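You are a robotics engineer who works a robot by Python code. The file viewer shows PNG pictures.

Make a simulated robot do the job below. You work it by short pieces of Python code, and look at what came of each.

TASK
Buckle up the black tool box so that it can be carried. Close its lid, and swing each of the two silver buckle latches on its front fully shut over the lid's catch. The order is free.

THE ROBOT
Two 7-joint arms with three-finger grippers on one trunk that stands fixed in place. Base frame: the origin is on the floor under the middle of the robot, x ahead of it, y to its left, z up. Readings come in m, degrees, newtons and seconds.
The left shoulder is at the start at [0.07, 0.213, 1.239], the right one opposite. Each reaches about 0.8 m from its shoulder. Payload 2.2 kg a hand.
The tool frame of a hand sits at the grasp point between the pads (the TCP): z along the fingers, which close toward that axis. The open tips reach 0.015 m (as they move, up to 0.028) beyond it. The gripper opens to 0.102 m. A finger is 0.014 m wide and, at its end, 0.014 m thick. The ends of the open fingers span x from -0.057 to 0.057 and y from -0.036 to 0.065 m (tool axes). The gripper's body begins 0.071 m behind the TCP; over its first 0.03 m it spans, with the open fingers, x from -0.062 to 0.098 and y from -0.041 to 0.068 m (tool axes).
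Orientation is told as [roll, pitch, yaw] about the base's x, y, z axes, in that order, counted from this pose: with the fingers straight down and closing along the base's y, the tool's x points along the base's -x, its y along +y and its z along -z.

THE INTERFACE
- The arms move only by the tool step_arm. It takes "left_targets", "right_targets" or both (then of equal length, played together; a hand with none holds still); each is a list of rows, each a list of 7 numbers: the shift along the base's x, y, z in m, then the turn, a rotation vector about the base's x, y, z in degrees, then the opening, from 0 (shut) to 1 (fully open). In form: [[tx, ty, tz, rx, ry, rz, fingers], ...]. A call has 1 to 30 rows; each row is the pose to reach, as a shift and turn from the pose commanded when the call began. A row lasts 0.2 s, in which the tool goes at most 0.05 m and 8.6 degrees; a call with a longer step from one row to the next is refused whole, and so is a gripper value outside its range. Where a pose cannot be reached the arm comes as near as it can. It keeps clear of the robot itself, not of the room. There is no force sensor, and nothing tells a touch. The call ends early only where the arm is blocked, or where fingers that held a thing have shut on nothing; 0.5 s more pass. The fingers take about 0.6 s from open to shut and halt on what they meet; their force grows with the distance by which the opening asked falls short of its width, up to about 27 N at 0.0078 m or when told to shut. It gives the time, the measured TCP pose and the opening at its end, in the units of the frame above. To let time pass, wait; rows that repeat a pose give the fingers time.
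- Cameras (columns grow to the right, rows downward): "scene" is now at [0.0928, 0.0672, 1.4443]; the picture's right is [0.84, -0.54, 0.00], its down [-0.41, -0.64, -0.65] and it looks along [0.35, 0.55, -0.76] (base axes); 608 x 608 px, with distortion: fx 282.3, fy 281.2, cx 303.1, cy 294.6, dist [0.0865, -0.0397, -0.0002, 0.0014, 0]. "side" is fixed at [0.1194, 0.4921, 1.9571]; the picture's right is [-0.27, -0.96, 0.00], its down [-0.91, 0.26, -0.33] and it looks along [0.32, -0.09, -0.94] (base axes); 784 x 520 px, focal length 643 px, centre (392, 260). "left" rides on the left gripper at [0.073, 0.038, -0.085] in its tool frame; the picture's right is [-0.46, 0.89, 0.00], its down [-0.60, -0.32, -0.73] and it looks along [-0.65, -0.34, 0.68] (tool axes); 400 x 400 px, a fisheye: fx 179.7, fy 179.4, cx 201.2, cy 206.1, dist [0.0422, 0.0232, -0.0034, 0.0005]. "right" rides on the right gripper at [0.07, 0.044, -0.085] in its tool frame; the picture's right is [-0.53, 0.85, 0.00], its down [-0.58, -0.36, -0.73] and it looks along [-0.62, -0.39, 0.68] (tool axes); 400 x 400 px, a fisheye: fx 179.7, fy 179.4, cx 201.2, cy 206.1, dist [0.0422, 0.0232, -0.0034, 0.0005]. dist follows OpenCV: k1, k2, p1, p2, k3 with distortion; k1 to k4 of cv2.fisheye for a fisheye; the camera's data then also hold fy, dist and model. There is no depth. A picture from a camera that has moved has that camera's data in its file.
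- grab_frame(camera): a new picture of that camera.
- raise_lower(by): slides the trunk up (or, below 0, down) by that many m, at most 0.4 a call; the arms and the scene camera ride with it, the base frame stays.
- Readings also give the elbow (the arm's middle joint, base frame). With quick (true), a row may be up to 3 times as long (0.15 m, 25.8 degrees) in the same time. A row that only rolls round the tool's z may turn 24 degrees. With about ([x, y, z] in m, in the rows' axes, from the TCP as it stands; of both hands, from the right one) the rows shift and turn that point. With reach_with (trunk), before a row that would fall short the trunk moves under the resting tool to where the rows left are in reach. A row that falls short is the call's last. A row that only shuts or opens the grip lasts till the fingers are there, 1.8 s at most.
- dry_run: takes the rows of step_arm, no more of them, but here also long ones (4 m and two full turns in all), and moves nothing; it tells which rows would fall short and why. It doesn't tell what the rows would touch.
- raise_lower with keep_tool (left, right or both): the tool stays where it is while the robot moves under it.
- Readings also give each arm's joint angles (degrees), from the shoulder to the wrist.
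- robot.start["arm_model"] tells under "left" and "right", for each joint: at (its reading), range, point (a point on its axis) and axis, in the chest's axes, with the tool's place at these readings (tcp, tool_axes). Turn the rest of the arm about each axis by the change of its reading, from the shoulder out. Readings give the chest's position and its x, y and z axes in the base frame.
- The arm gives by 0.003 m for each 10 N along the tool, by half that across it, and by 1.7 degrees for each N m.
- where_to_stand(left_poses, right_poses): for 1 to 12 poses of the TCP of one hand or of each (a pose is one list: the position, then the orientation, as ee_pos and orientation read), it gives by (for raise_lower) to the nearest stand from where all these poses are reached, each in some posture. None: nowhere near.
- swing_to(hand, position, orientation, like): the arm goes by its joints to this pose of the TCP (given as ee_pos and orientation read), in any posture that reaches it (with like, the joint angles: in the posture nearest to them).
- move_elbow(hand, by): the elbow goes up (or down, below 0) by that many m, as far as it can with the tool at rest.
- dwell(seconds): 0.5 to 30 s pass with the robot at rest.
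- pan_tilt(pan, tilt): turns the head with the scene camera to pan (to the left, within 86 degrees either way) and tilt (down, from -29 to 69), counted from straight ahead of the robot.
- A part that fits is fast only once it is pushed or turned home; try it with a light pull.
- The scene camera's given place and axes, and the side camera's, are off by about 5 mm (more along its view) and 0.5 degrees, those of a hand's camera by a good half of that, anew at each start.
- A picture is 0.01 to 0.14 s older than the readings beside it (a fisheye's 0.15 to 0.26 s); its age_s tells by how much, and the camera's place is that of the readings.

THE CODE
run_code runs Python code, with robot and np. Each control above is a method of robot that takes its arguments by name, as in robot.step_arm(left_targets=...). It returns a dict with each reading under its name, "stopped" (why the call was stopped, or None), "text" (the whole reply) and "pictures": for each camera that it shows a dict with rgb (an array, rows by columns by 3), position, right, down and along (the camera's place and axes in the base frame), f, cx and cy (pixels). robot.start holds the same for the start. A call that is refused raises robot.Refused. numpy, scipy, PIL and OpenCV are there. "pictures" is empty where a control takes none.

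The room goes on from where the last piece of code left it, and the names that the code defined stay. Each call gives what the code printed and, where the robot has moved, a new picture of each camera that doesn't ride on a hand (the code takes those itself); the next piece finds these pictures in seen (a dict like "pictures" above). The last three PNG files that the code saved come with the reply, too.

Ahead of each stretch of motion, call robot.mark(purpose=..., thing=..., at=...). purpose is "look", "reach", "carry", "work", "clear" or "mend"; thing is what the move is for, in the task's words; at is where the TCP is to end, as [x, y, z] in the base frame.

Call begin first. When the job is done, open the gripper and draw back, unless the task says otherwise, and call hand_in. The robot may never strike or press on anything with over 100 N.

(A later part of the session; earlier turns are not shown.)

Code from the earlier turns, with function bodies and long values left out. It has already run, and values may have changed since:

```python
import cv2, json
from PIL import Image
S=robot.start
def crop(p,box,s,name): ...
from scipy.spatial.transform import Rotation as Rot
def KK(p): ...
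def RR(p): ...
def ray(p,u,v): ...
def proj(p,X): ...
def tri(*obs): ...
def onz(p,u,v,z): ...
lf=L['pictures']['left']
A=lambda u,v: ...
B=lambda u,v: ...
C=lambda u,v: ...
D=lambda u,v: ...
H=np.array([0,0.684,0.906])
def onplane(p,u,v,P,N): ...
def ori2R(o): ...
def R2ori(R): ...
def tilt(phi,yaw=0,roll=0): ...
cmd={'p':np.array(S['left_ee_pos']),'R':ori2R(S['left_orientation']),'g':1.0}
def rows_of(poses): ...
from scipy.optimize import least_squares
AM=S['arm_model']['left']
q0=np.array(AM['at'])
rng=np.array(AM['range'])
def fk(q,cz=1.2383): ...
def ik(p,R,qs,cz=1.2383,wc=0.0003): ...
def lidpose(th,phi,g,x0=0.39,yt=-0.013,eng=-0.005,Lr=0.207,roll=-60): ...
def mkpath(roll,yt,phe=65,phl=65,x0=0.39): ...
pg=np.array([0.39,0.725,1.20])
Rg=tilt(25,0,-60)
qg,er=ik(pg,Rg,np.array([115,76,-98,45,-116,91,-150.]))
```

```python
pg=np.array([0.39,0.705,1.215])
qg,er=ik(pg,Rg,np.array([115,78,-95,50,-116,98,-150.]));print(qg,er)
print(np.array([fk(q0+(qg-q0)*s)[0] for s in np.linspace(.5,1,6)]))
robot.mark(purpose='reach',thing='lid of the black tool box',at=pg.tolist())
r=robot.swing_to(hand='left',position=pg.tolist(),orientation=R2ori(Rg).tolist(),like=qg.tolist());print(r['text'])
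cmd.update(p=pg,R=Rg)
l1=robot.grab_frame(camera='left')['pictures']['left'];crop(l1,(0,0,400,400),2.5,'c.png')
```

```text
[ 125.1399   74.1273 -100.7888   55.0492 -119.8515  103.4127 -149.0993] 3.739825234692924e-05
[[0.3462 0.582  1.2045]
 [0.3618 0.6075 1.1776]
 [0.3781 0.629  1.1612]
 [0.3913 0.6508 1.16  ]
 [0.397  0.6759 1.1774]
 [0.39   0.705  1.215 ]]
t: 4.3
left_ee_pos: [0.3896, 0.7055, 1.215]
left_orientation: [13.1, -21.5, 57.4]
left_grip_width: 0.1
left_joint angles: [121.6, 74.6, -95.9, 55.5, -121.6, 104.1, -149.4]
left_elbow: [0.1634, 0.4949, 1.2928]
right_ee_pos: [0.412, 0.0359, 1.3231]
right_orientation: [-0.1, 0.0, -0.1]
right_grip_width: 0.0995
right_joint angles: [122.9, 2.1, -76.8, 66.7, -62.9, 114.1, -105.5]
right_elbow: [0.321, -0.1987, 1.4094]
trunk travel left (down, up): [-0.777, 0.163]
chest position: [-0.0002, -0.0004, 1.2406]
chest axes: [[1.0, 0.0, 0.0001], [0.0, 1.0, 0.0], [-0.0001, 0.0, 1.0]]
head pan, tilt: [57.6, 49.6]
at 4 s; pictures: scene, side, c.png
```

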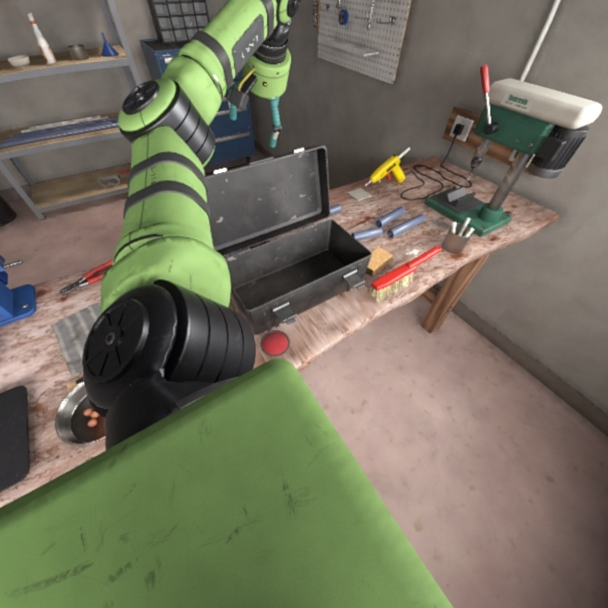

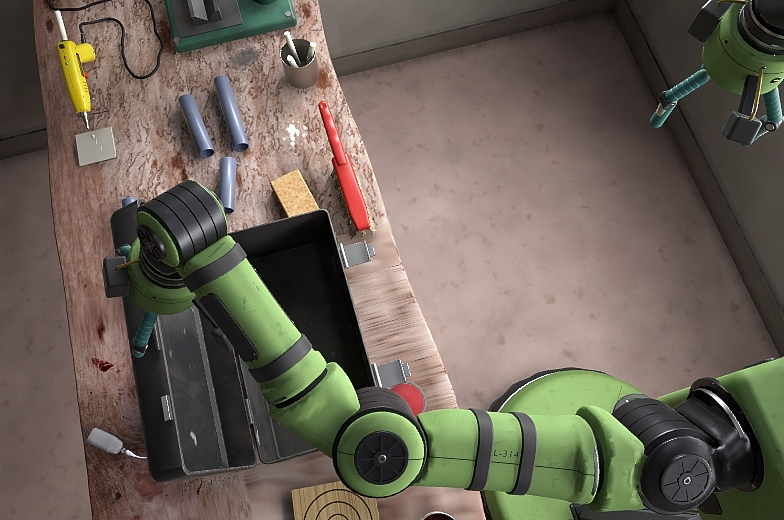

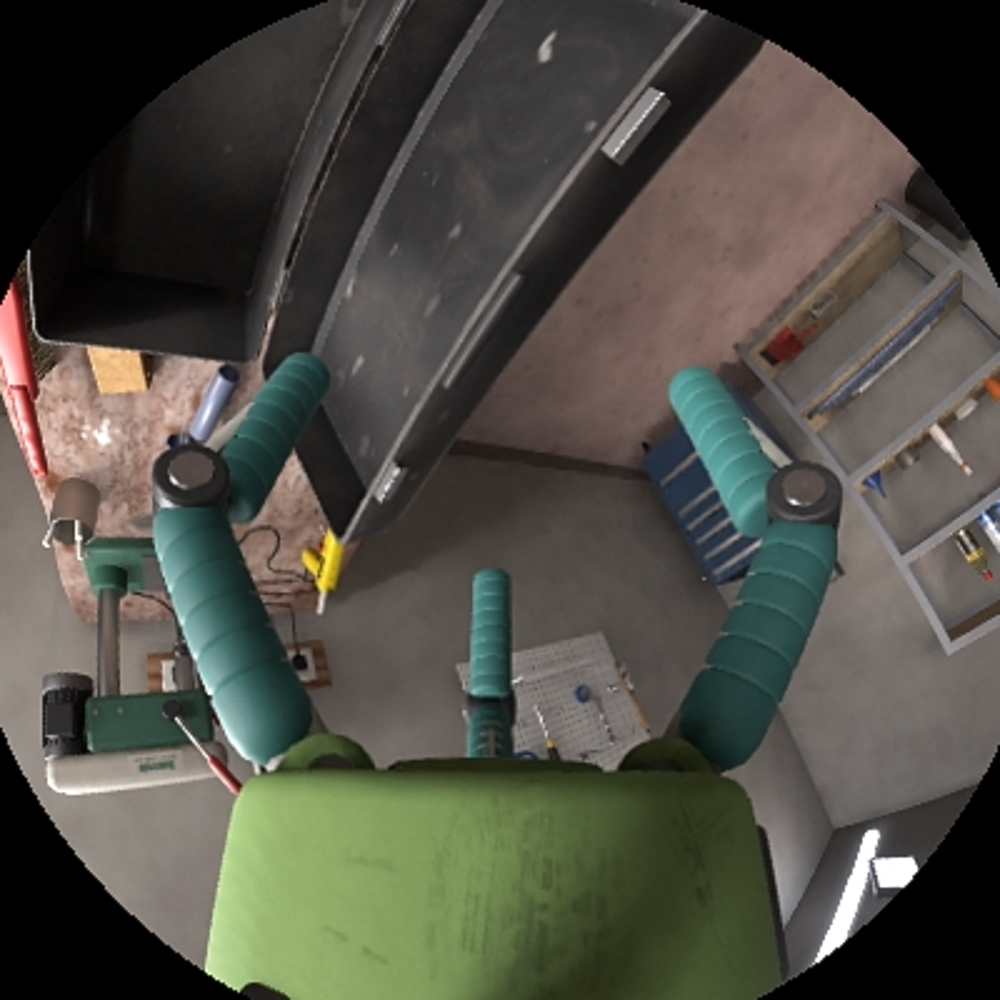

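```python
E=lambda u,v:(l1,u/2.5-.3,v/2.5-.3)
for k,o in {'catchL':[A(265,712),B(200,155),E(640,128)],'tabL':[A(238,538),B(320,128),E(518,277)],'tabR':[A(213,398),B(412,105),E(447,386)],
 'spot':[A(342,805),B(198,357),E(547,46)],'pipe':[A(437,120),B(738,422),C(808,368),E(229,372)],'pipe2':[C(808,368),E(229,372)],
 'rimBR':[C(853,342),E(252,362)],'rimFR':[C(712,385),E(40,337)],'lidR':[A(178,92),B(622,65),E(343,542)]}.items(): print(k,*tri(*o))
t=np.radians(105);e=np.array([0,-np.cos(t),np.sin(t)]);n=np.array([0,np.sin(t),np.cos(t)])
for uv in [(680,35),(560,197),(420,412),(740,70),(600,243),(480,405)]:
    X=onplane(*E(*uv),H+0.208*e,e);print(X,(X-H)@n)
def overlay(p,polys,s,name,box=None):
    im=Image.fromarray(p['rgb']);box=box or (0,0,im.width,im.height);im=im.crop(box);im=np.array(im.resize((int(im.width*s),int(im.height*s)),Image.BICUBIC))
    for pl in polys:
        for u,v in proj(p,pl): cv2.circle(im,(int((u-box[0]+.5)*s),int((v-box[1]+.5)*s)),2,(255,255,0),-1)
    Image.fromarray(im).save(name)
def xl(P,a=.21,b=.59): return [[x,P[1],P[2]] for x in np.linspace(a,b,20)]
overlay(l1,[xl(H),xl(H+.208*e),xl(H+.208*e+.05*n),xl([0,.478,.906])],2.5,'c.png')
crop(l1,(220,15,290,85),12,'a.png')
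```

```text
catchL [0.2883 0.7427 1.1177] [0.0006, 0.0015, 0.0011]
tabL [0.3656 0.7413 1.1157] [0.0014, 0.0014, 0.0015]
tabR [0.4317 0.7434 1.1134] [0.0026, 0.0017, 0.0018]
spot [0.2599 0.7545 0.9817] [0.0018, 0.0033, 0.0016]
pipe [0.697  0.6687 0.7947] [0.004, 0.0058, 0.0062, 0.0066]
pipe2 [0.7107 0.6729 0.7718] [0.0029, 0.0029]
rimBR [0.599  0.6821 0.8927] [0.0012, 0.0012]
rimFR [0.6053 0.478  0.8766] [0.003, 0.003]
lidR [0.595  0.7417 1.1009] [0.0025, 0.0016, 0.0026]
[0.2503 0.7381 1.1068] 0.00028411885200584433
[0.329  0.7402 1.1063] 0.0024356590536092227
[0.4548 0.7409 1.1061] 0.003215306276701996
[0.2329 0.7807 1.0954] 0.04442354799835388
[0.3373 0.782  1.0951] 0.04569114057012864
[0.4507 0.7826 1.0949] 0.04633540716752735
at 4 s; pictures: c.png, a.png
```

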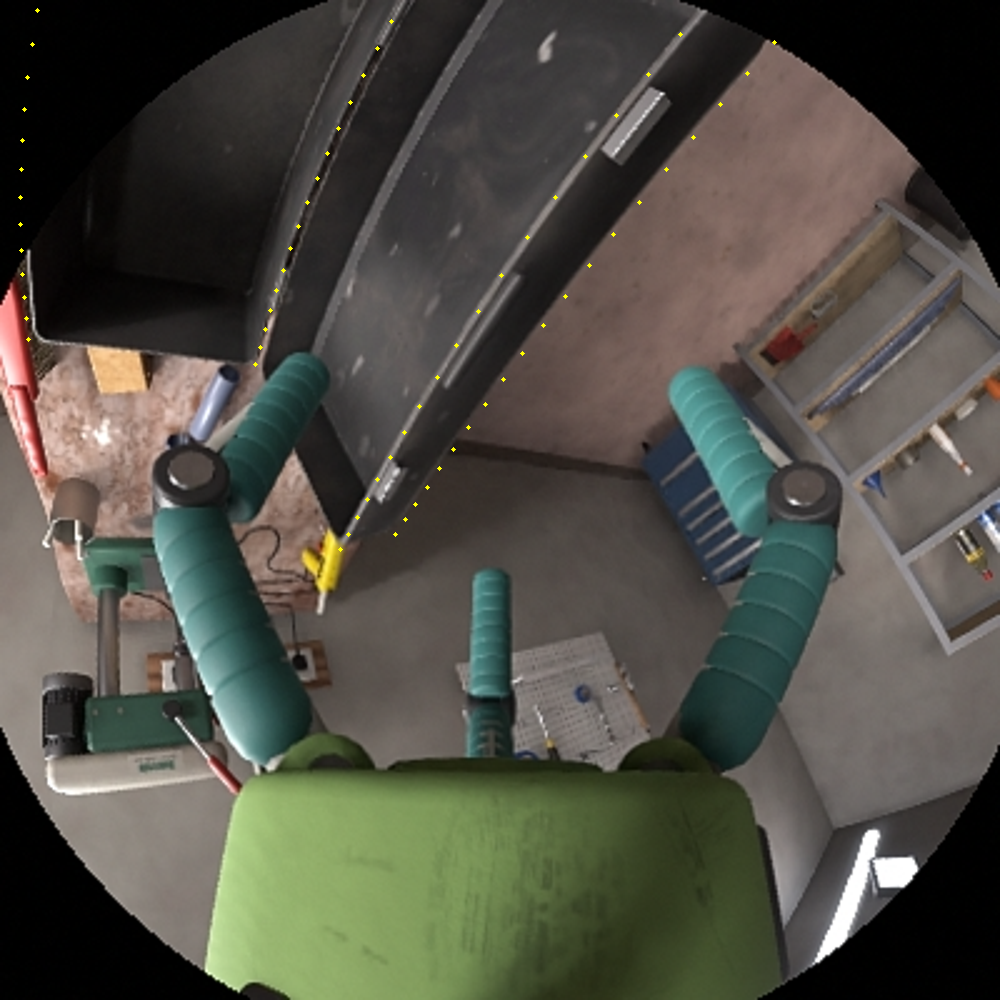

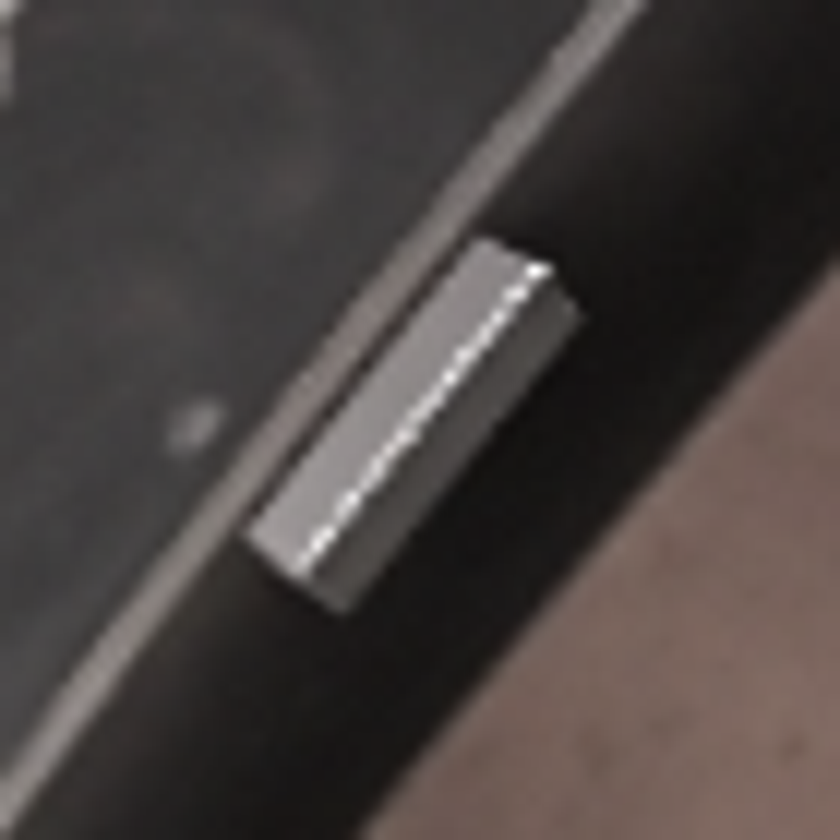

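```python
from scipy.spatial.transform import Slerp
H=np.array([0,0.684,0.903])
def dens(way,start=None):
    # way: (p,R,g,step)
    p0,Ra,g0=start or (cmd['p'],cmd['R'],cmd['g']);out=[]
    for p,R,g,st in way:
        p=np.array(p,float);rv=Rot.from_matrix(R@Ra.T).as_rotvec()
        k=max(1,int(np.ceil(max(np.linalg.norm(p-p0)/st,np.degrees(np.linalg.norm(rv))/8)-1e-6)))
        for i in range(1,k+1):
            s=i/k;out.append((p0+(p-p0)*s,Rot.from_rotvec(rv*s).as_matrix()@Ra,g0+(g-g0)*s))
        p0,Ra,g0=p,R,g
    return out
def go(poses,**kw):
    rows=rows_of(poses)
    d=robot.dry_run(left_targets=rows)
    if 'would fall short' in d['text'] and not kw:
        print('NOT MOVED',d['text']);return None
    r=robot.step_arm(left_targets=rows,**kw)
    cmd.update(p=poses[-1][0].copy(),R=poses[-1][1],g=poses[-1][2])
    print('stopped',r['stopped'],'cmd',cmd['p'],R2ori(cmd['R']))
    print('\n'.join(l for l in r['text'].split('\n') if not l.startswith(('right','chest a','head','trunk'))))
    return r
def hand(name='c.png'):
    p=robot.grab_frame(camera='left')['pictures']['left'];crop(p,(0,0,400,400),2.5,name);return p
X0=0.397
pG=lidpose(105,26,1,x0=X0,eng=-0.007,Lr=0.208)
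path=dens([(pG[0]-0.05*pG[1][:,2]+[0,0.002,0],pG[1],1,0.03),(pG[0],pG[1],1,0.017)])
print(robot.dry_run(left_targets=rows_of(path))['text'])
robot.mark(purpose='reach',thing='lid of the black tool box',at=pG[0].tolist())
r=go(path);l2=hand()
```

```text
every row is in reach
stopped None cmd [0.397  0.7839 1.0821] [ 13.705  -22.3114  57.2849]
t: 6.4
left_ee_pos: [0.3969, 0.7839, 1.0828]
left_orientation: [13.9, -22.2, 57.3]
left_grip_width: 0.1
left_joint angles: [98.0, 66.2, -96.4, 22.5, -108.7, 75.6, -162.0]
left_elbow: [0.2187, 0.4783, 1.261]
left joints allow a turn about the tool's z of: [10.0, -330.0]
chest position: [-0.0005, -0.0005, 1.2406]
at 6 s; pictures: scene, side, c.png
```

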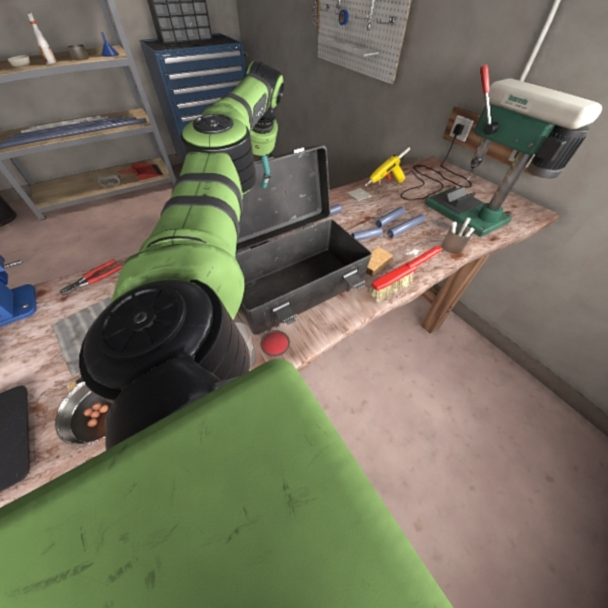

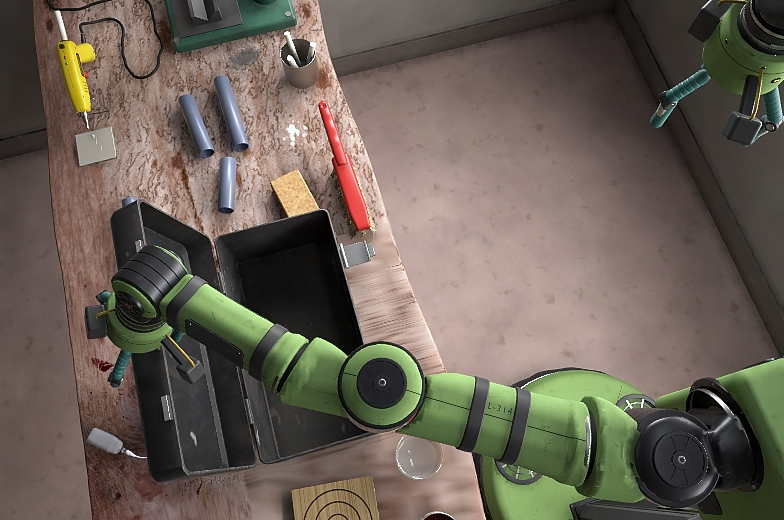

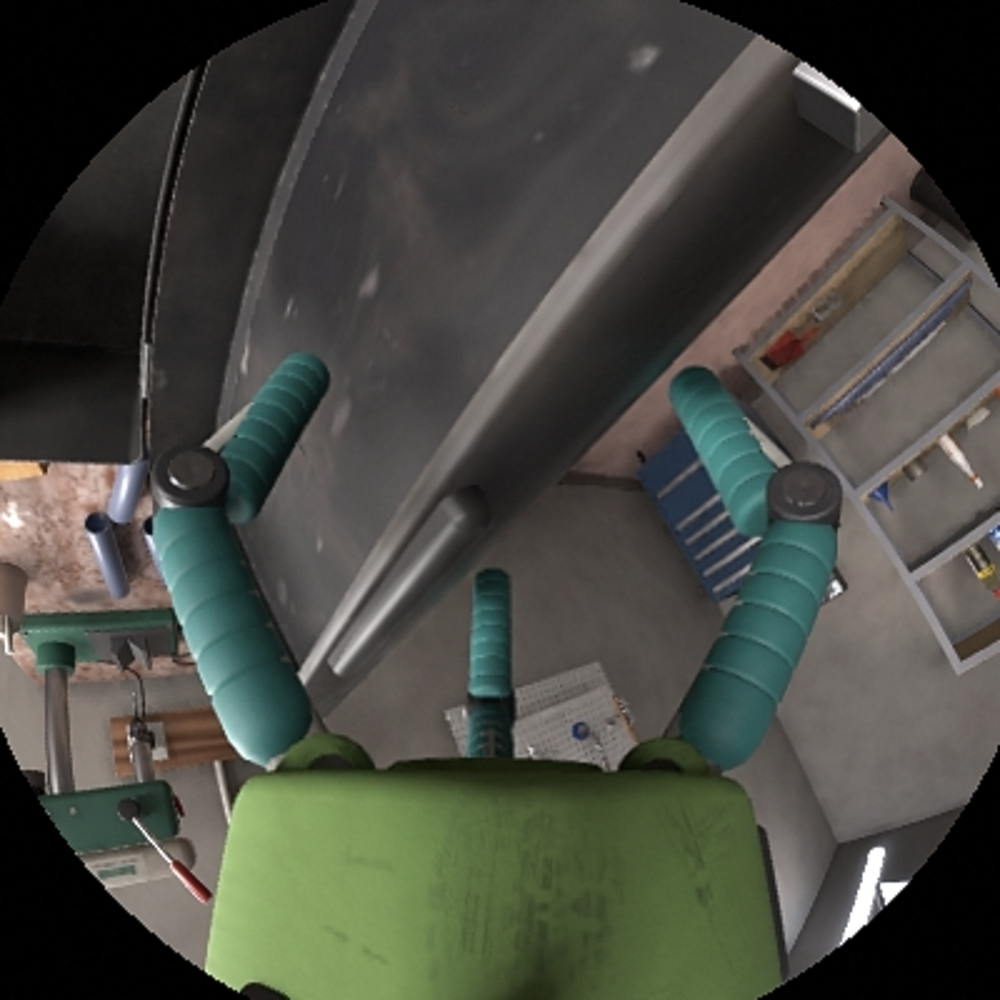

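```python
F=lambda u,v:(l2,u/2.5-.3,v/2.5-.3)
def line_yz(*obs):
    A_=[];b=[]
    for p,u,v in obs:
        o,d=ray(p,u,v);nn=np.array([-d[2],d[1]]);nn/=np.linalg.norm(nn);A_.append(nn);b.append(nn@o[1:])
    x=np.linalg.lstsq(np.array(A_),np.array(b),rcond=None)[0];return x,np.array(A_)@x-b
print('rim',line_yz(E(562,198),F(575,290),F(480,410)))
print('top',line_yz(E(600,243),F(740,300),F(600,435),A(148,520)))
print('tab',line_yz(E(485,325),F(405,585)))
print('hinge',line_yz(E(328,165),F(163,220),F(147,370),B(400,440),A(470,530),C(847,200)))
print('hinge hand only',line_yz(E(328,165),F(163,220),F(147,370),C(847,200)))
print('tabL',tri(E(518,277),F(470,505)),'tabR',tri(E(447,386),F(337,668)))
print('catch',tri(E(612,157),F(860,112)),tri(E(602,149),F(795,72)),tri(E(621,166),F(857,152)))
def phi_of(th): return np.interp(th,[5,20,75,105],[66,60,29,26])
def g_of(th): return np.interp(th,[15,35,90,105],[.95,.82,.82,1])
arc=[lidpose(th,phi_of(th),g_of(th),x0=X0,eng=-0.005,Lr=0.208) for th in [102,98]+list(np.arange(93,22,-5))+[20]]
print(len(arc),robot.dry_run(left_targets=rows_of(arc))['text'])
```

```text
rim (array([0.7524, 1.09  ]), array([-0.    , -0.0003,  0.0004]))
top (array([0.788 , 1.0887]), array([ 0.0004, -0.0009,  0.0007, -0.0002]))
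tab (array([0.7457, 1.1067]), array([0., 0.]))
hinge (array([0.6831, 0.9075]), array([-0.0046, -0.    , -0.0005, -0.0042,  0.0028,  0.0061]))
hinge hand only (array([0.6841, 0.8987]), array([-0.005 ,  0.0018,  0.0014,  0.002 ]))
tabL (array([0.3678, 0.7452, 1.1074]), [0.0002, 0.0002]) tabR (array([0.4321, 0.7432, 1.1096]), [0.001, 0.001])
catch (array([0.304 , 0.7451, 1.1114]), [0.0001, 0.0001]) (array([0.3032, 0.7449, 1.103 ]), [0.0001, 0.0001]) (array([0.3041, 0.7529, 1.1092]), [0.0001, 0.0001])
18 every row is in reach
at 6 s; pictures: scene, side
```

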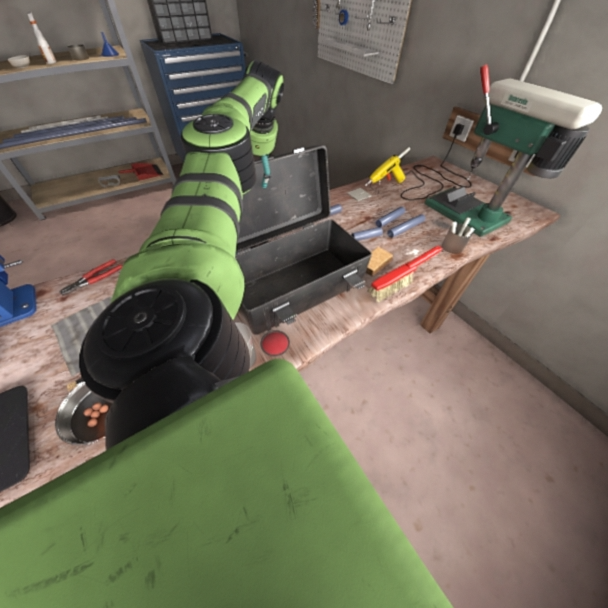

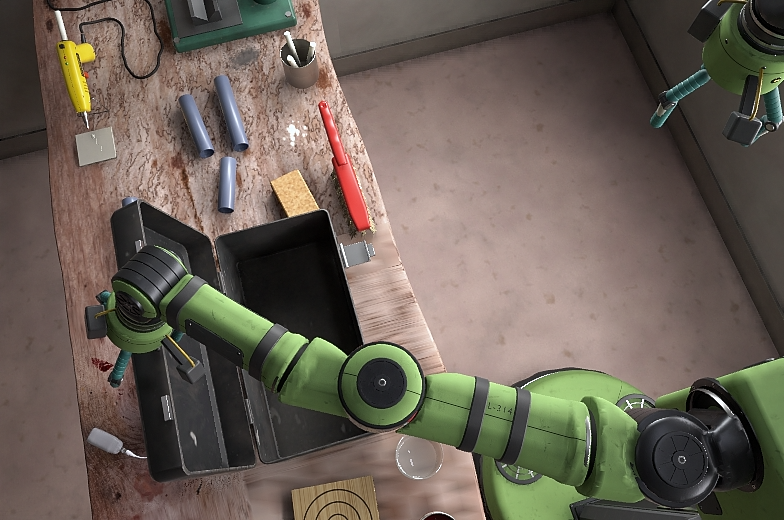

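```python
robot.mark(purpose='work',thing='lid of the black tool box',at=arc[-1][0].tolist())
r=go(arc);l3=hand()
```

```text
stopped None cmd [0.397  0.5117 1.0042] [ 40.8934 -48.5904  40.8934]
t: 10.6
left_ee_pos: [0.3961, 0.5123, 1.003]
left_orientation: [40.8, -48.9, 40.7]
left_grip_width: 0.093
left_joint angles: [89.3, 70.1, -115.0, 113.2, -142.1, 111.5, -73.9]
left_elbow: [0.1976, 0.4862, 1.2271]
left joints allow a turn about the tool's z of: [100.0, -250.0]
chest position: [0.0014, -0.0003, 1.2383]
at 11 s; pictures: scene, side, c.png
```

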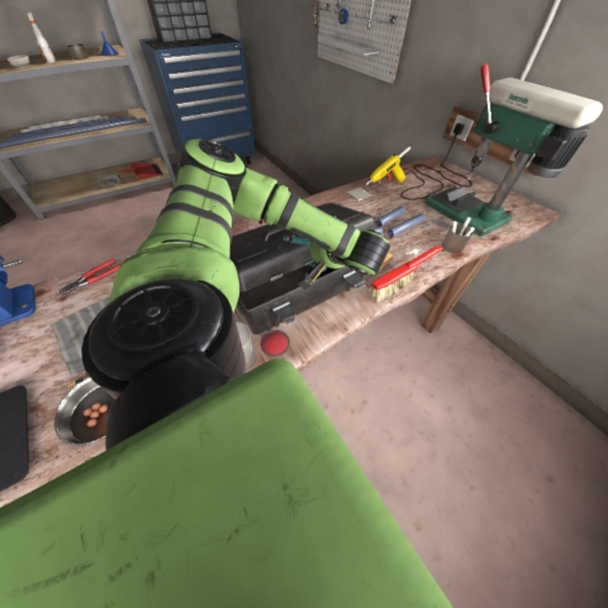

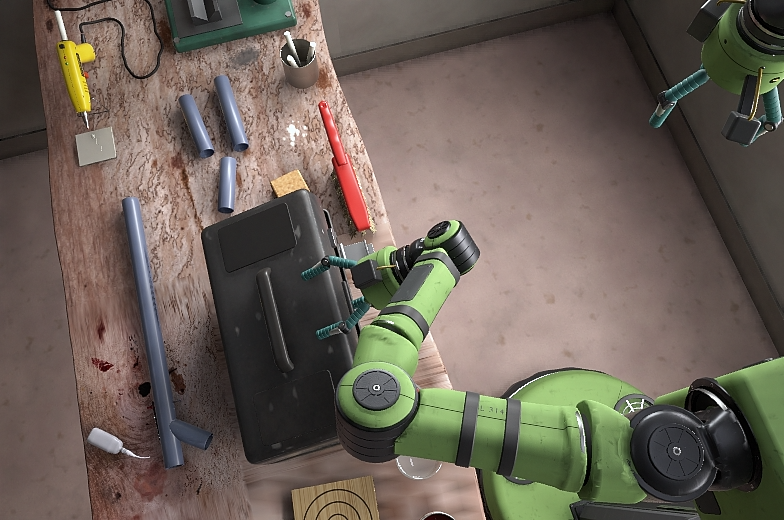

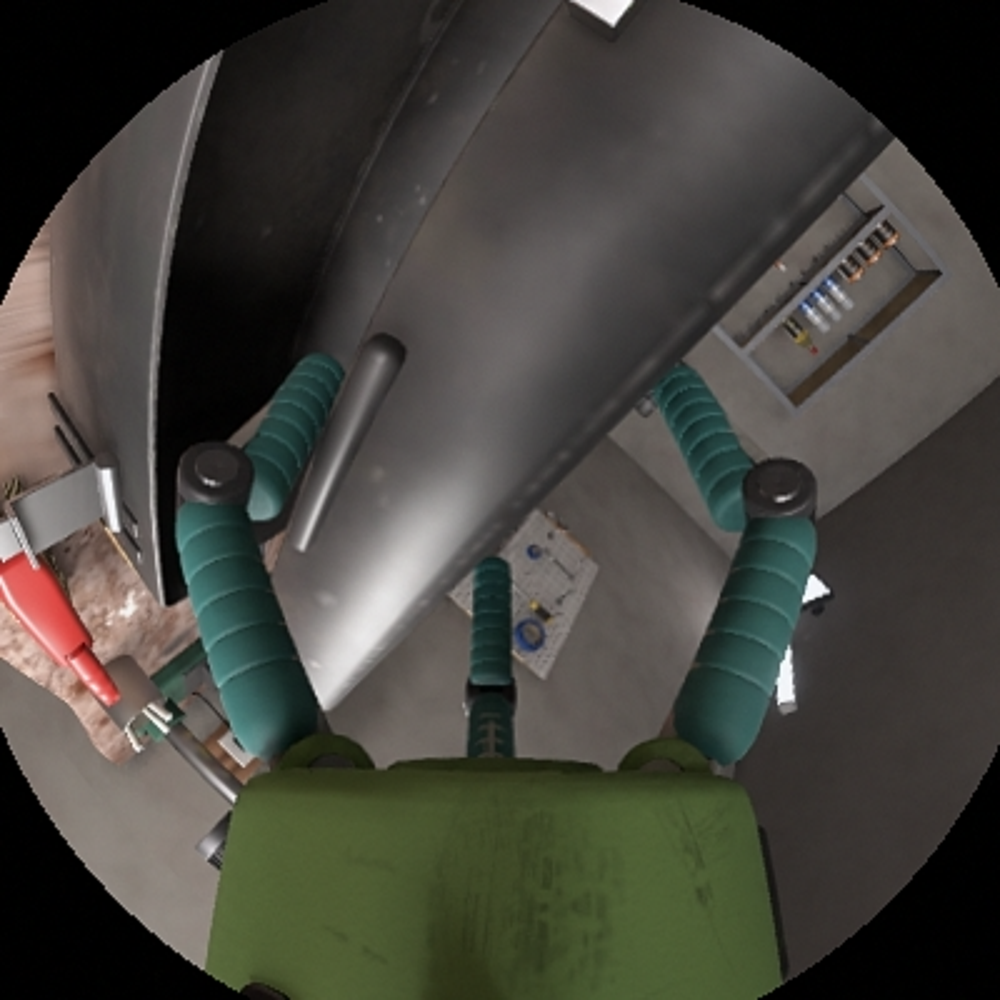

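```python
G=lambda u,v:(l3,u/2.5-.3,v/2.5-.3)
ex=np.array([1.,0,0])
print('front rim',line_yz(G(172,240),G(151,430),C(643,190),C(680,295)),line_yz(G(172,240),G(151,430),C(643,190),C(680,295),A(827,440),B(560,607)))
print('tabL',onplane(*G(388,348),[.3678,0,0]@np.eye(3),ex),'tabR',onplane(*G(300,546),np.array([.432,0,0]),ex))
print('catch',onplane(*G(617,27),np.array([.304,0,0]),ex),onplane(*G(612,42),np.array([.304,0,0]),ex))
print('latchR hinge',tri(G(108,497),C(686,325)),tri(G(108,497),C(686,325),A(792,255),B(722,573),D(871,137)))
Rm=ori2R(r['left_orientation']);pm=np.array(r['left_ee_pos'])
for uv in [(322,372),(333,356),(265,500),(215,480)]:
    X=onplane(*G(*uv),pm,ex);print('finger',X,tilt(60).T@(X-pm))
crop(l3,(0,120,180,260),6,'a.png')
```

```text
front rim (array([0.454 , 0.9392]), array([-0.0003,  0.0003,  0.0006, -0.0006])) (array([0.4669, 0.9174]), array([-0.    ,  0.0009,  0.0088,  0.0074, -0.0116, -0.0063]))
tabL [0.3678 0.4813 0.9694] tabR [0.432  0.4793 0.9705]
catch [0.304  0.488  0.9693] [0.304  0.4963 0.966 ]
latchR hinge (array([0.5021, 0.4647, 0.8789]), [0.0006, 0.0006]) (array([0.5107, 0.4691, 0.8745]), [0.0023, 0.0065, 0.0063, 0.0048, 0.0021])
finger [0.3961 0.4966 0.9464] [ 0.     -0.0568  0.0147]
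finger [0.3961 0.5045 0.9421] [ 0.     -0.0566  0.0237]
finger [0.3961 0.4592 0.9709] [ 0.     -0.0543 -0.0299]
finger [0.3961 0.4541 0.9621] [ 0.     -0.0645 -0.03  ]
at 11 s; pictures: a.png
```

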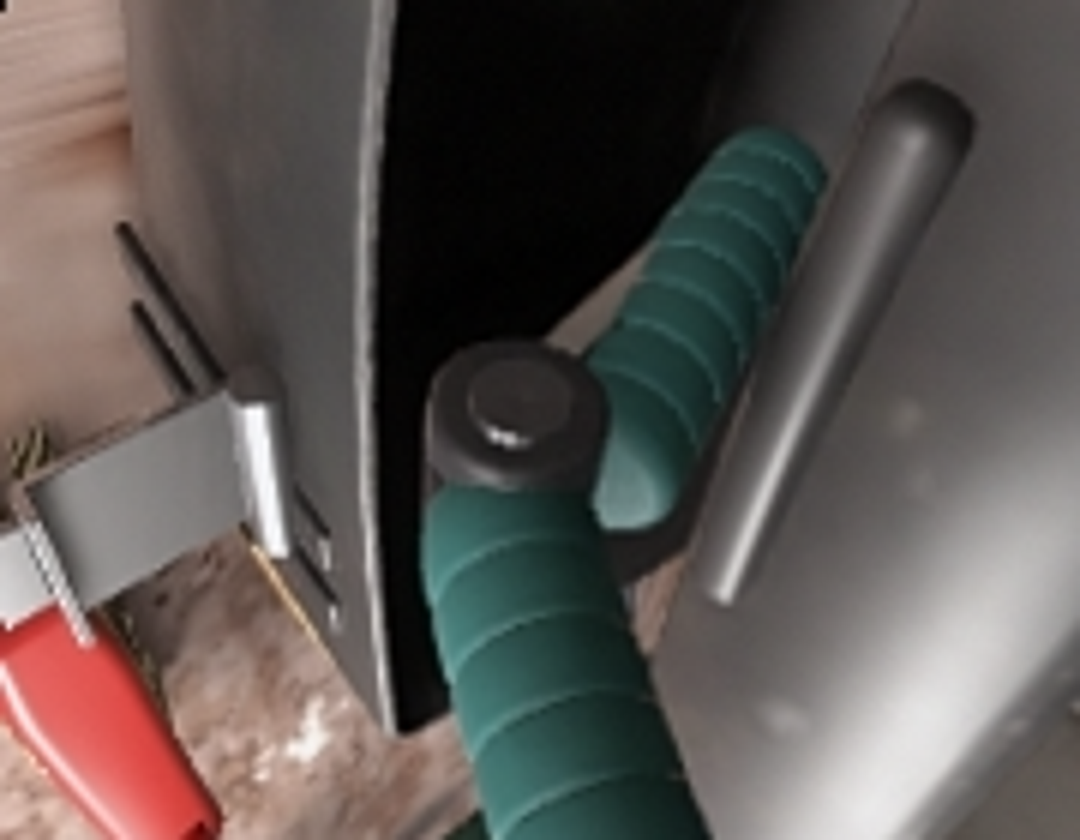

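```python
R60=tilt(60,0,-60);T60=tilt(60)
def lowtip(y,z): return np.array([X0,y,z])+0.0575*T60[:,1]-0.010*T60[:,2]
path=dens([(lowtip(.474,.928),R60,1,0.011),(lowtip(.4655,.912),R60,1,0.007),(lowtip(.4635,.892),R60,1,0.006)])
robot.mark(purpose='work',thing='lid of the black tool box',at=path[-1][0].tolist())
r=go(path);l4=hand()
```

```text
stopped None cmd [0.397  0.4836 0.9468] [ 40.8934 -48.5904  40.8934]
t: 13.0
left_ee_pos: [0.3967, 0.4836, 0.9479]
left_orientation: [40.9, -48.8, 40.7]
left_grip_width: 0.1001
left_joint angles: [81.0, 62.4, -115.8, 108.9, -141.3, 109.8, -64.5]
left_elbow: [0.2292, 0.467, 1.2021]
left joints allow a turn about the tool's z of: [120.0, -240.0]
chest position: [0.0014, -0.0007, 1.2384]
at 13 s; pictures: scene, side, c.png
```

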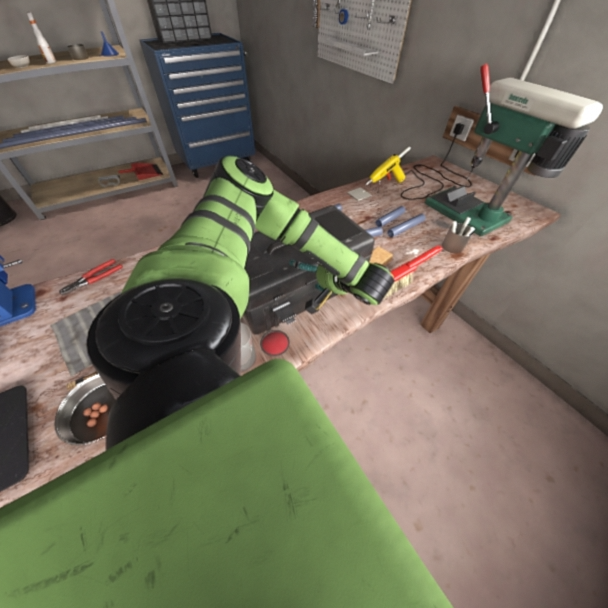

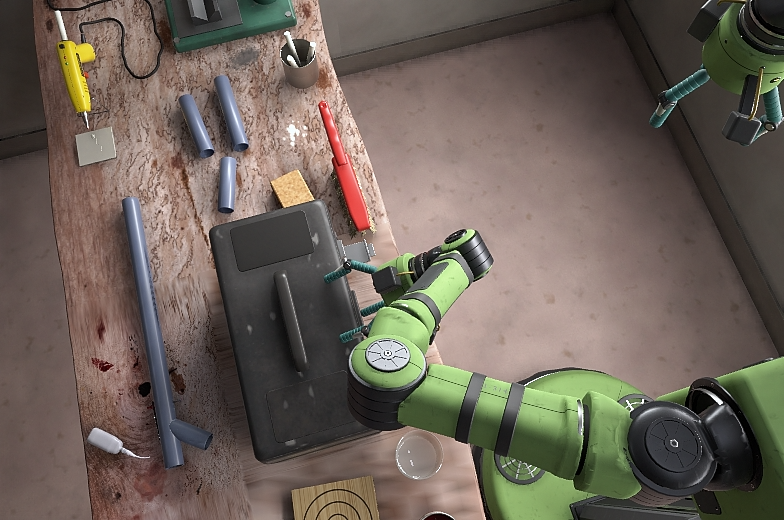

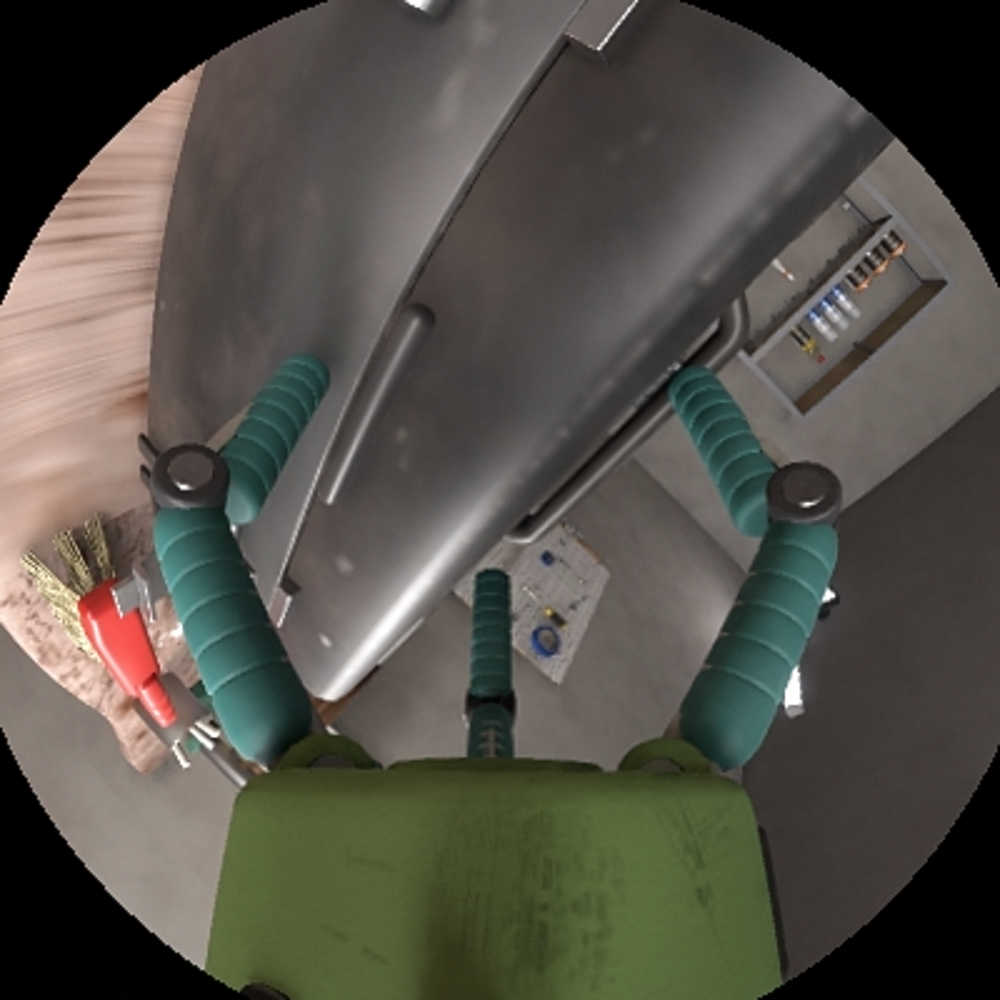

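```python
J=lambda u,v:(l4,u/2.5-.3,v/2.5-.3)
px=lambda o,x:onplane(*o,np.array([x,0,0]),ex)
print('tab',px(J(420,318),.3678),px(J(331,499),.432))
print('catchL',px(J(599,49),.304),px(J(605,61),.304),px(J(565,35),.304))
print('hingeL end',px(J(432,5),.305))
print('catchR',px(J(293,597),.494),px(J(279,584),.494))
def line_yz_(*o): return line_yz(*o)
print('bottom edge',line_yz(G(52,300),J(160,250),J(150,380)),onz(*J(160,250),.78),onz(*G(52,300),.78))
crop(l4,(20,190,140,290),9,'a.png')
crop(l3,(0,150,80,240),11,'b.png')
rt2=robot.grab_frame(camera='right')['pictures']['right'];crop(rt2,(280,10,400,130),8,'c.png')
```

```text
tab [0.3678 0.4722 0.9062] [0.432  0.4702 0.9075]
catchL [0.304  0.4692 0.9084] [0.304  0.4746 0.908 ] [0.304  0.4718 0.8999]
hingeL end [0.305  0.4948 0.8477]
catchR [0.494  0.4683 0.9096] [0.494  0.4678 0.9017]
bottom edge (array([0.4835, 0.7725]), array([-0.    ,  0.0006, -0.0006])) [0.4176 0.4787 0.78  ] [0.4682 0.4813 0.78  ]
at 13 s; pictures: a.png, b.png, c.png
```

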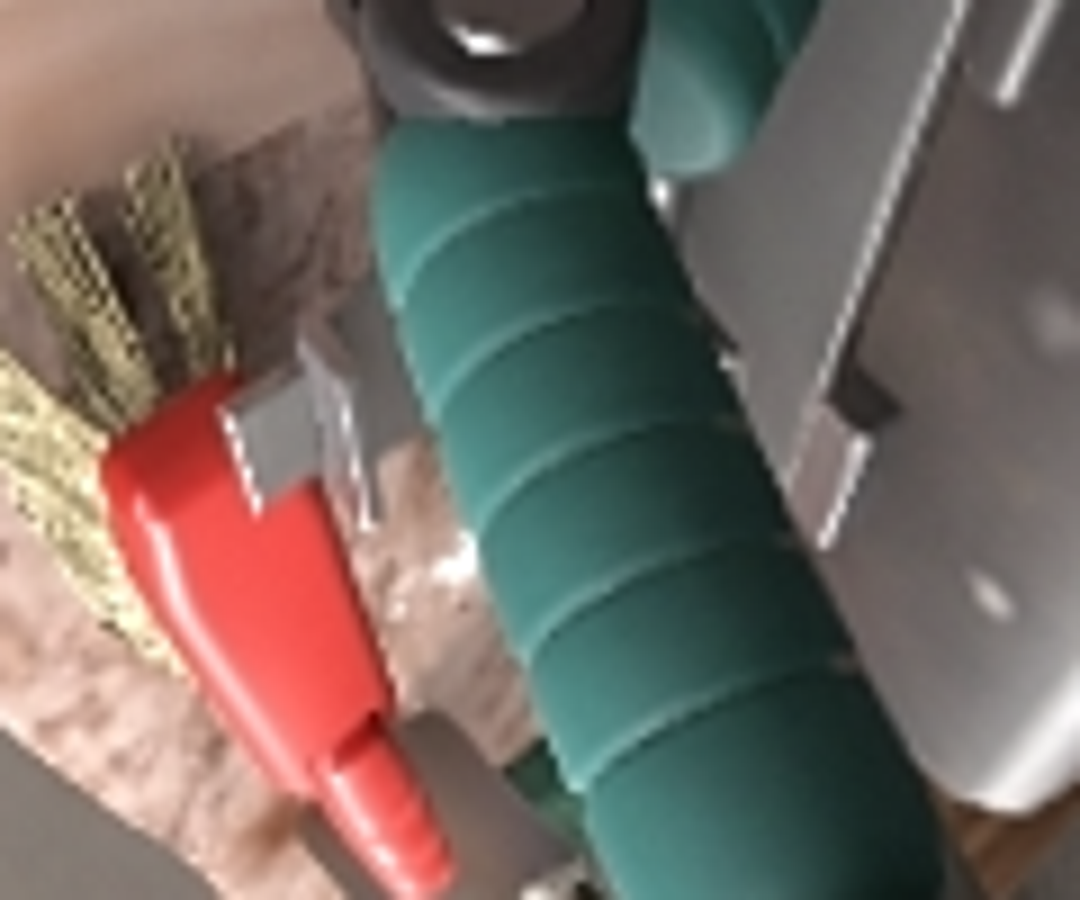

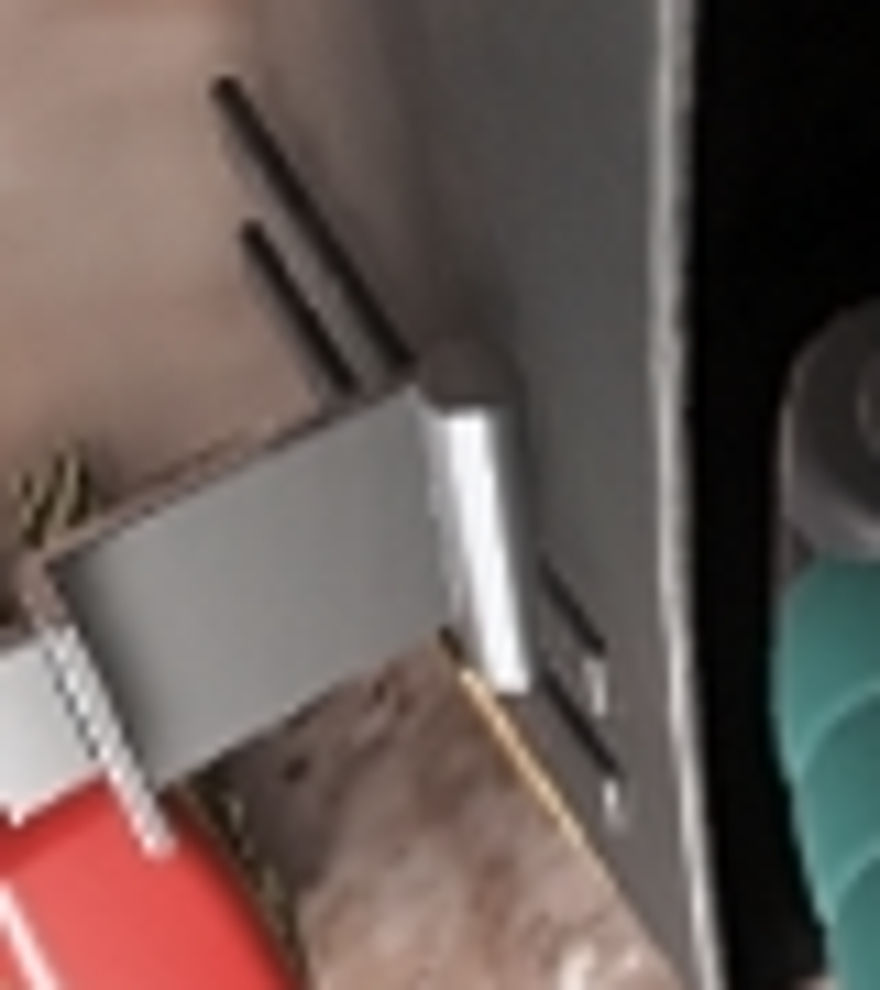

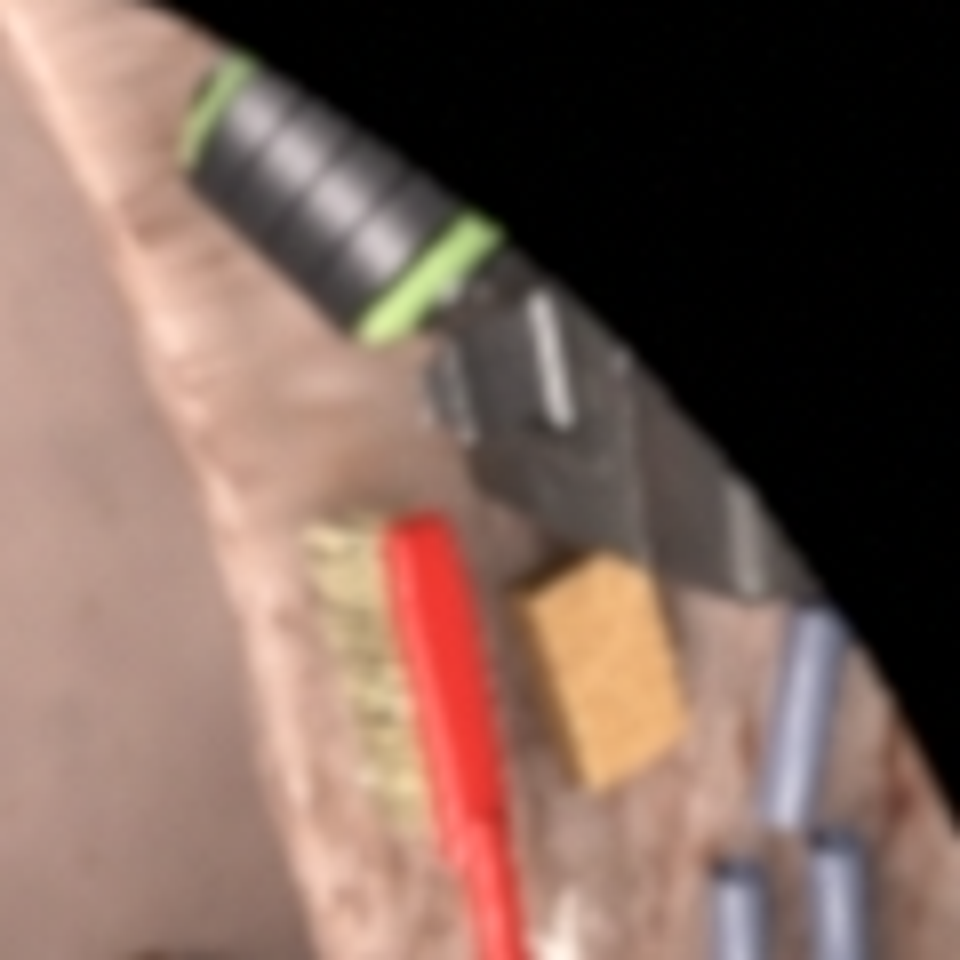

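```python
Ga=lambda u,v:(l3,u/11-.5,150+v/11-.5)
Ja=lambda u,v:(l4,20+u/9-.5,190+v/9-.5)
print('hinge near',px(Ga(465,378),.492),'far',px(Ga(500,675),.529))
print('plate root',px(Ga(410,390),.493),'plate end',px(Ga(25,560),.493),px(Ja(303,325),.493),tri(Ga(25,560),Ja(303,325)))
print('hook top far',px(Ga(162,850),.528),px(Ja(368,525),.528),tri(Ga(162,850),Ja(368,525)))
print('tab tip',px(Ja(224,410),.5),px(Ja(258,510),.521),tri(Ga(12,818),Ja(258,510)))
print('brush',tri(Ja(170,420),A(850,182),C(654,361)),onz(*Ja(170,420),.835))
print('hingeL end on y=.47',onplane(*J(432,5),np.array([0,.471,0]),np.array([0,1.,0])))
```

```text
hinge near [0.492  0.4704 0.8684] far [0.529  0.466  0.8765]
plate root [0.493  0.4655 0.8661] plate end [0.493  0.4266 0.8644] [0.493  0.4261 0.8611] (array([0.501 , 0.4275, 0.8572]), [0.0005, 0.0005])
hook top far [0.528  0.4263 0.875 ] [0.528  0.4253 0.8699] (array([0.5445, 0.4277, 0.8638]), [0.0008, 0.0008])
tab tip [0.5    0.4152 0.861 ] [0.521  0.4147 0.8633] (array([0.5334, 0.4157, 0.8584]), [0.0009, 0.0009])
brush (array([0.5736, 0.4195, 0.819 ]), [0.0009, 0.002, 0.0026]) [0.5449 0.4156 0.835 ]
hingeL end on y=.47 [0.3096 0.471  0.8703]
at 13 s; pictures: none, as the robot has not moved
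```

```python
XR,XL=0.511,0.290
path=dens([((.41,.437,.955),R60,1,.028),((.47,.387,.91),R60,.2,.035),((XR,.373,.856),R60,0,.026)])
robot.mark(purpose='reach',thing='far silver buckle latch',at=path[-1][0].tolist())
r=go(path);l5=hand()
```

```text
stopped None cmd [0.511 0.373 0.856] [ 40.8934 -48.5904  40.8934]
t: 15.2
left_ee_pos: [0.5092, 0.3722, 0.856]
left_orientation: [40.7, -48.9, 41.1]
left_grip_width: 0.0001
left_joint angles: [72.3, 25.0, -118.7, 64.9, -129.4, 98.8, -63.8]
left_elbow: [0.3365, 0.3171, 1.1412]
left joints allow a turn about the tool's z of: [110.0, -250.0]
chest position: [0.0012, -0.0007, 1.2383]
at 15 s; pictures: scene, side, c.png
```

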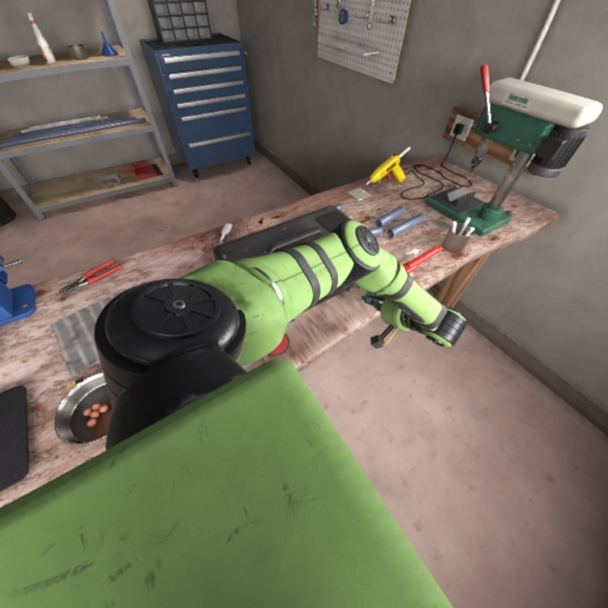

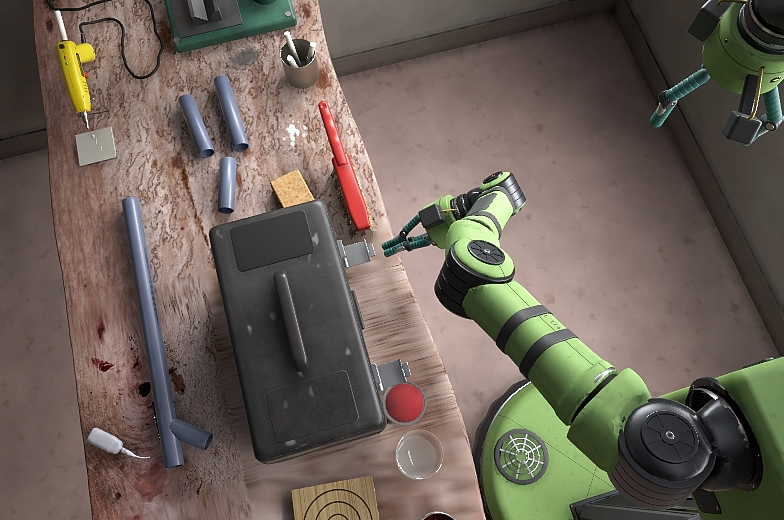

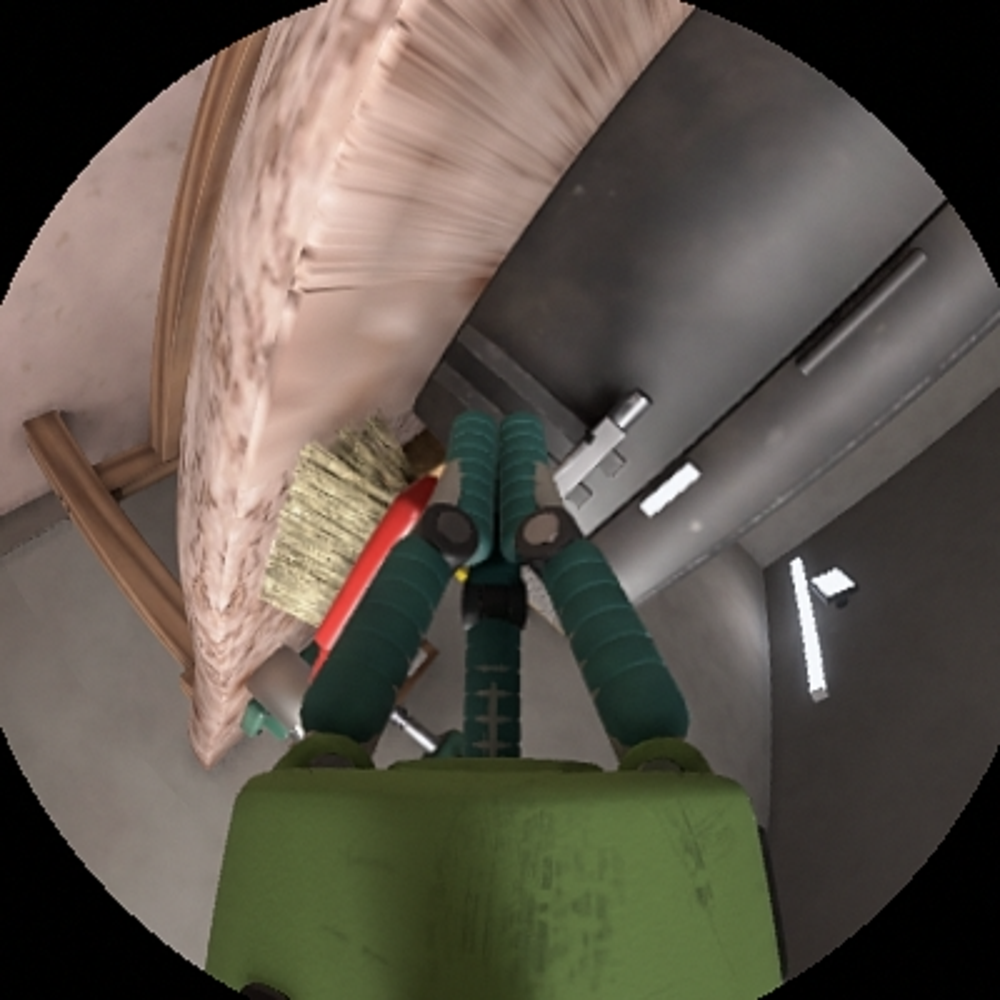

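```python
K=lambda u,v:(l5,u/2.5-.3,v/2.5-.3)
print('hinge near',tri(K(641,400),Ga(465,378)))
print('tabL',tri(K(920,257),J(420,318)),'tabR',tri(K(806,368),J(331,499)))
print('catchR near top',tri(K(700,474),J(293,597)),'bottom',tri(K(688,463),J(279,584)))
py=lambda o,y:onplane(*o,np.array([0,y,0]),np.array([0,1.,0]))
print('catch on y',py(K(700,474),.468),py(K(650,517),.468))
print('box bottom',line_yz(K(550,195),J(160,250),G(52,300)))
pm=np.array(r['left_ee_pos'])
for uv,dx in [((473,428),0),((473,410),0),((522,428),-.007),((522,412),-.007),((543,530),-.017)]:
    X=px(K(*uv),pm[0]+dx);print('finger',X,T60.T@(X-pm))
crop(l5,(170,130,300,240),8,'a.png');crop(seen['side'],(320,200,440,290),8,'b.png')
```

```text
hinge near (array([0.4954, 0.4711, 0.8667]), [0.0009, 0.0009])
tabL (array([0.3703, 0.4756, 0.9054]), [0.0013, 0.0013]) tabR (array([0.4362, 0.4733, 0.9061]), [0.0002, 0.0002])
catchR near top (array([0.5007, 0.4711, 0.9088]), [0.0009, 0.0009]) bottom (array([0.5008, 0.4704, 0.9009]), [0.0012, 0.0012])
catch on y [0.5002 0.468  0.9088] [0.5326 0.468  0.9092]
box bottom (array([0.4817, 0.7762]), array([-0.0002,  0.0008, -0.0007]))
finger [0.5092 0.3817 0.8352] [ 0.     -0.0133  0.0186]
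finger [0.5092 0.389  0.8304] [ 0.     -0.0138  0.0273]
finger [0.5022 0.388  0.8451] [ 0.007  -0.0015  0.0192]
finger [0.5022 0.3955 0.8412] [ 0.007  -0.0012  0.0275]
finger [0.4922 0.3454 0.8655] [ 0.017  -0.0052 -0.028 ]
at 15 s; pictures: a.png, b.png
```

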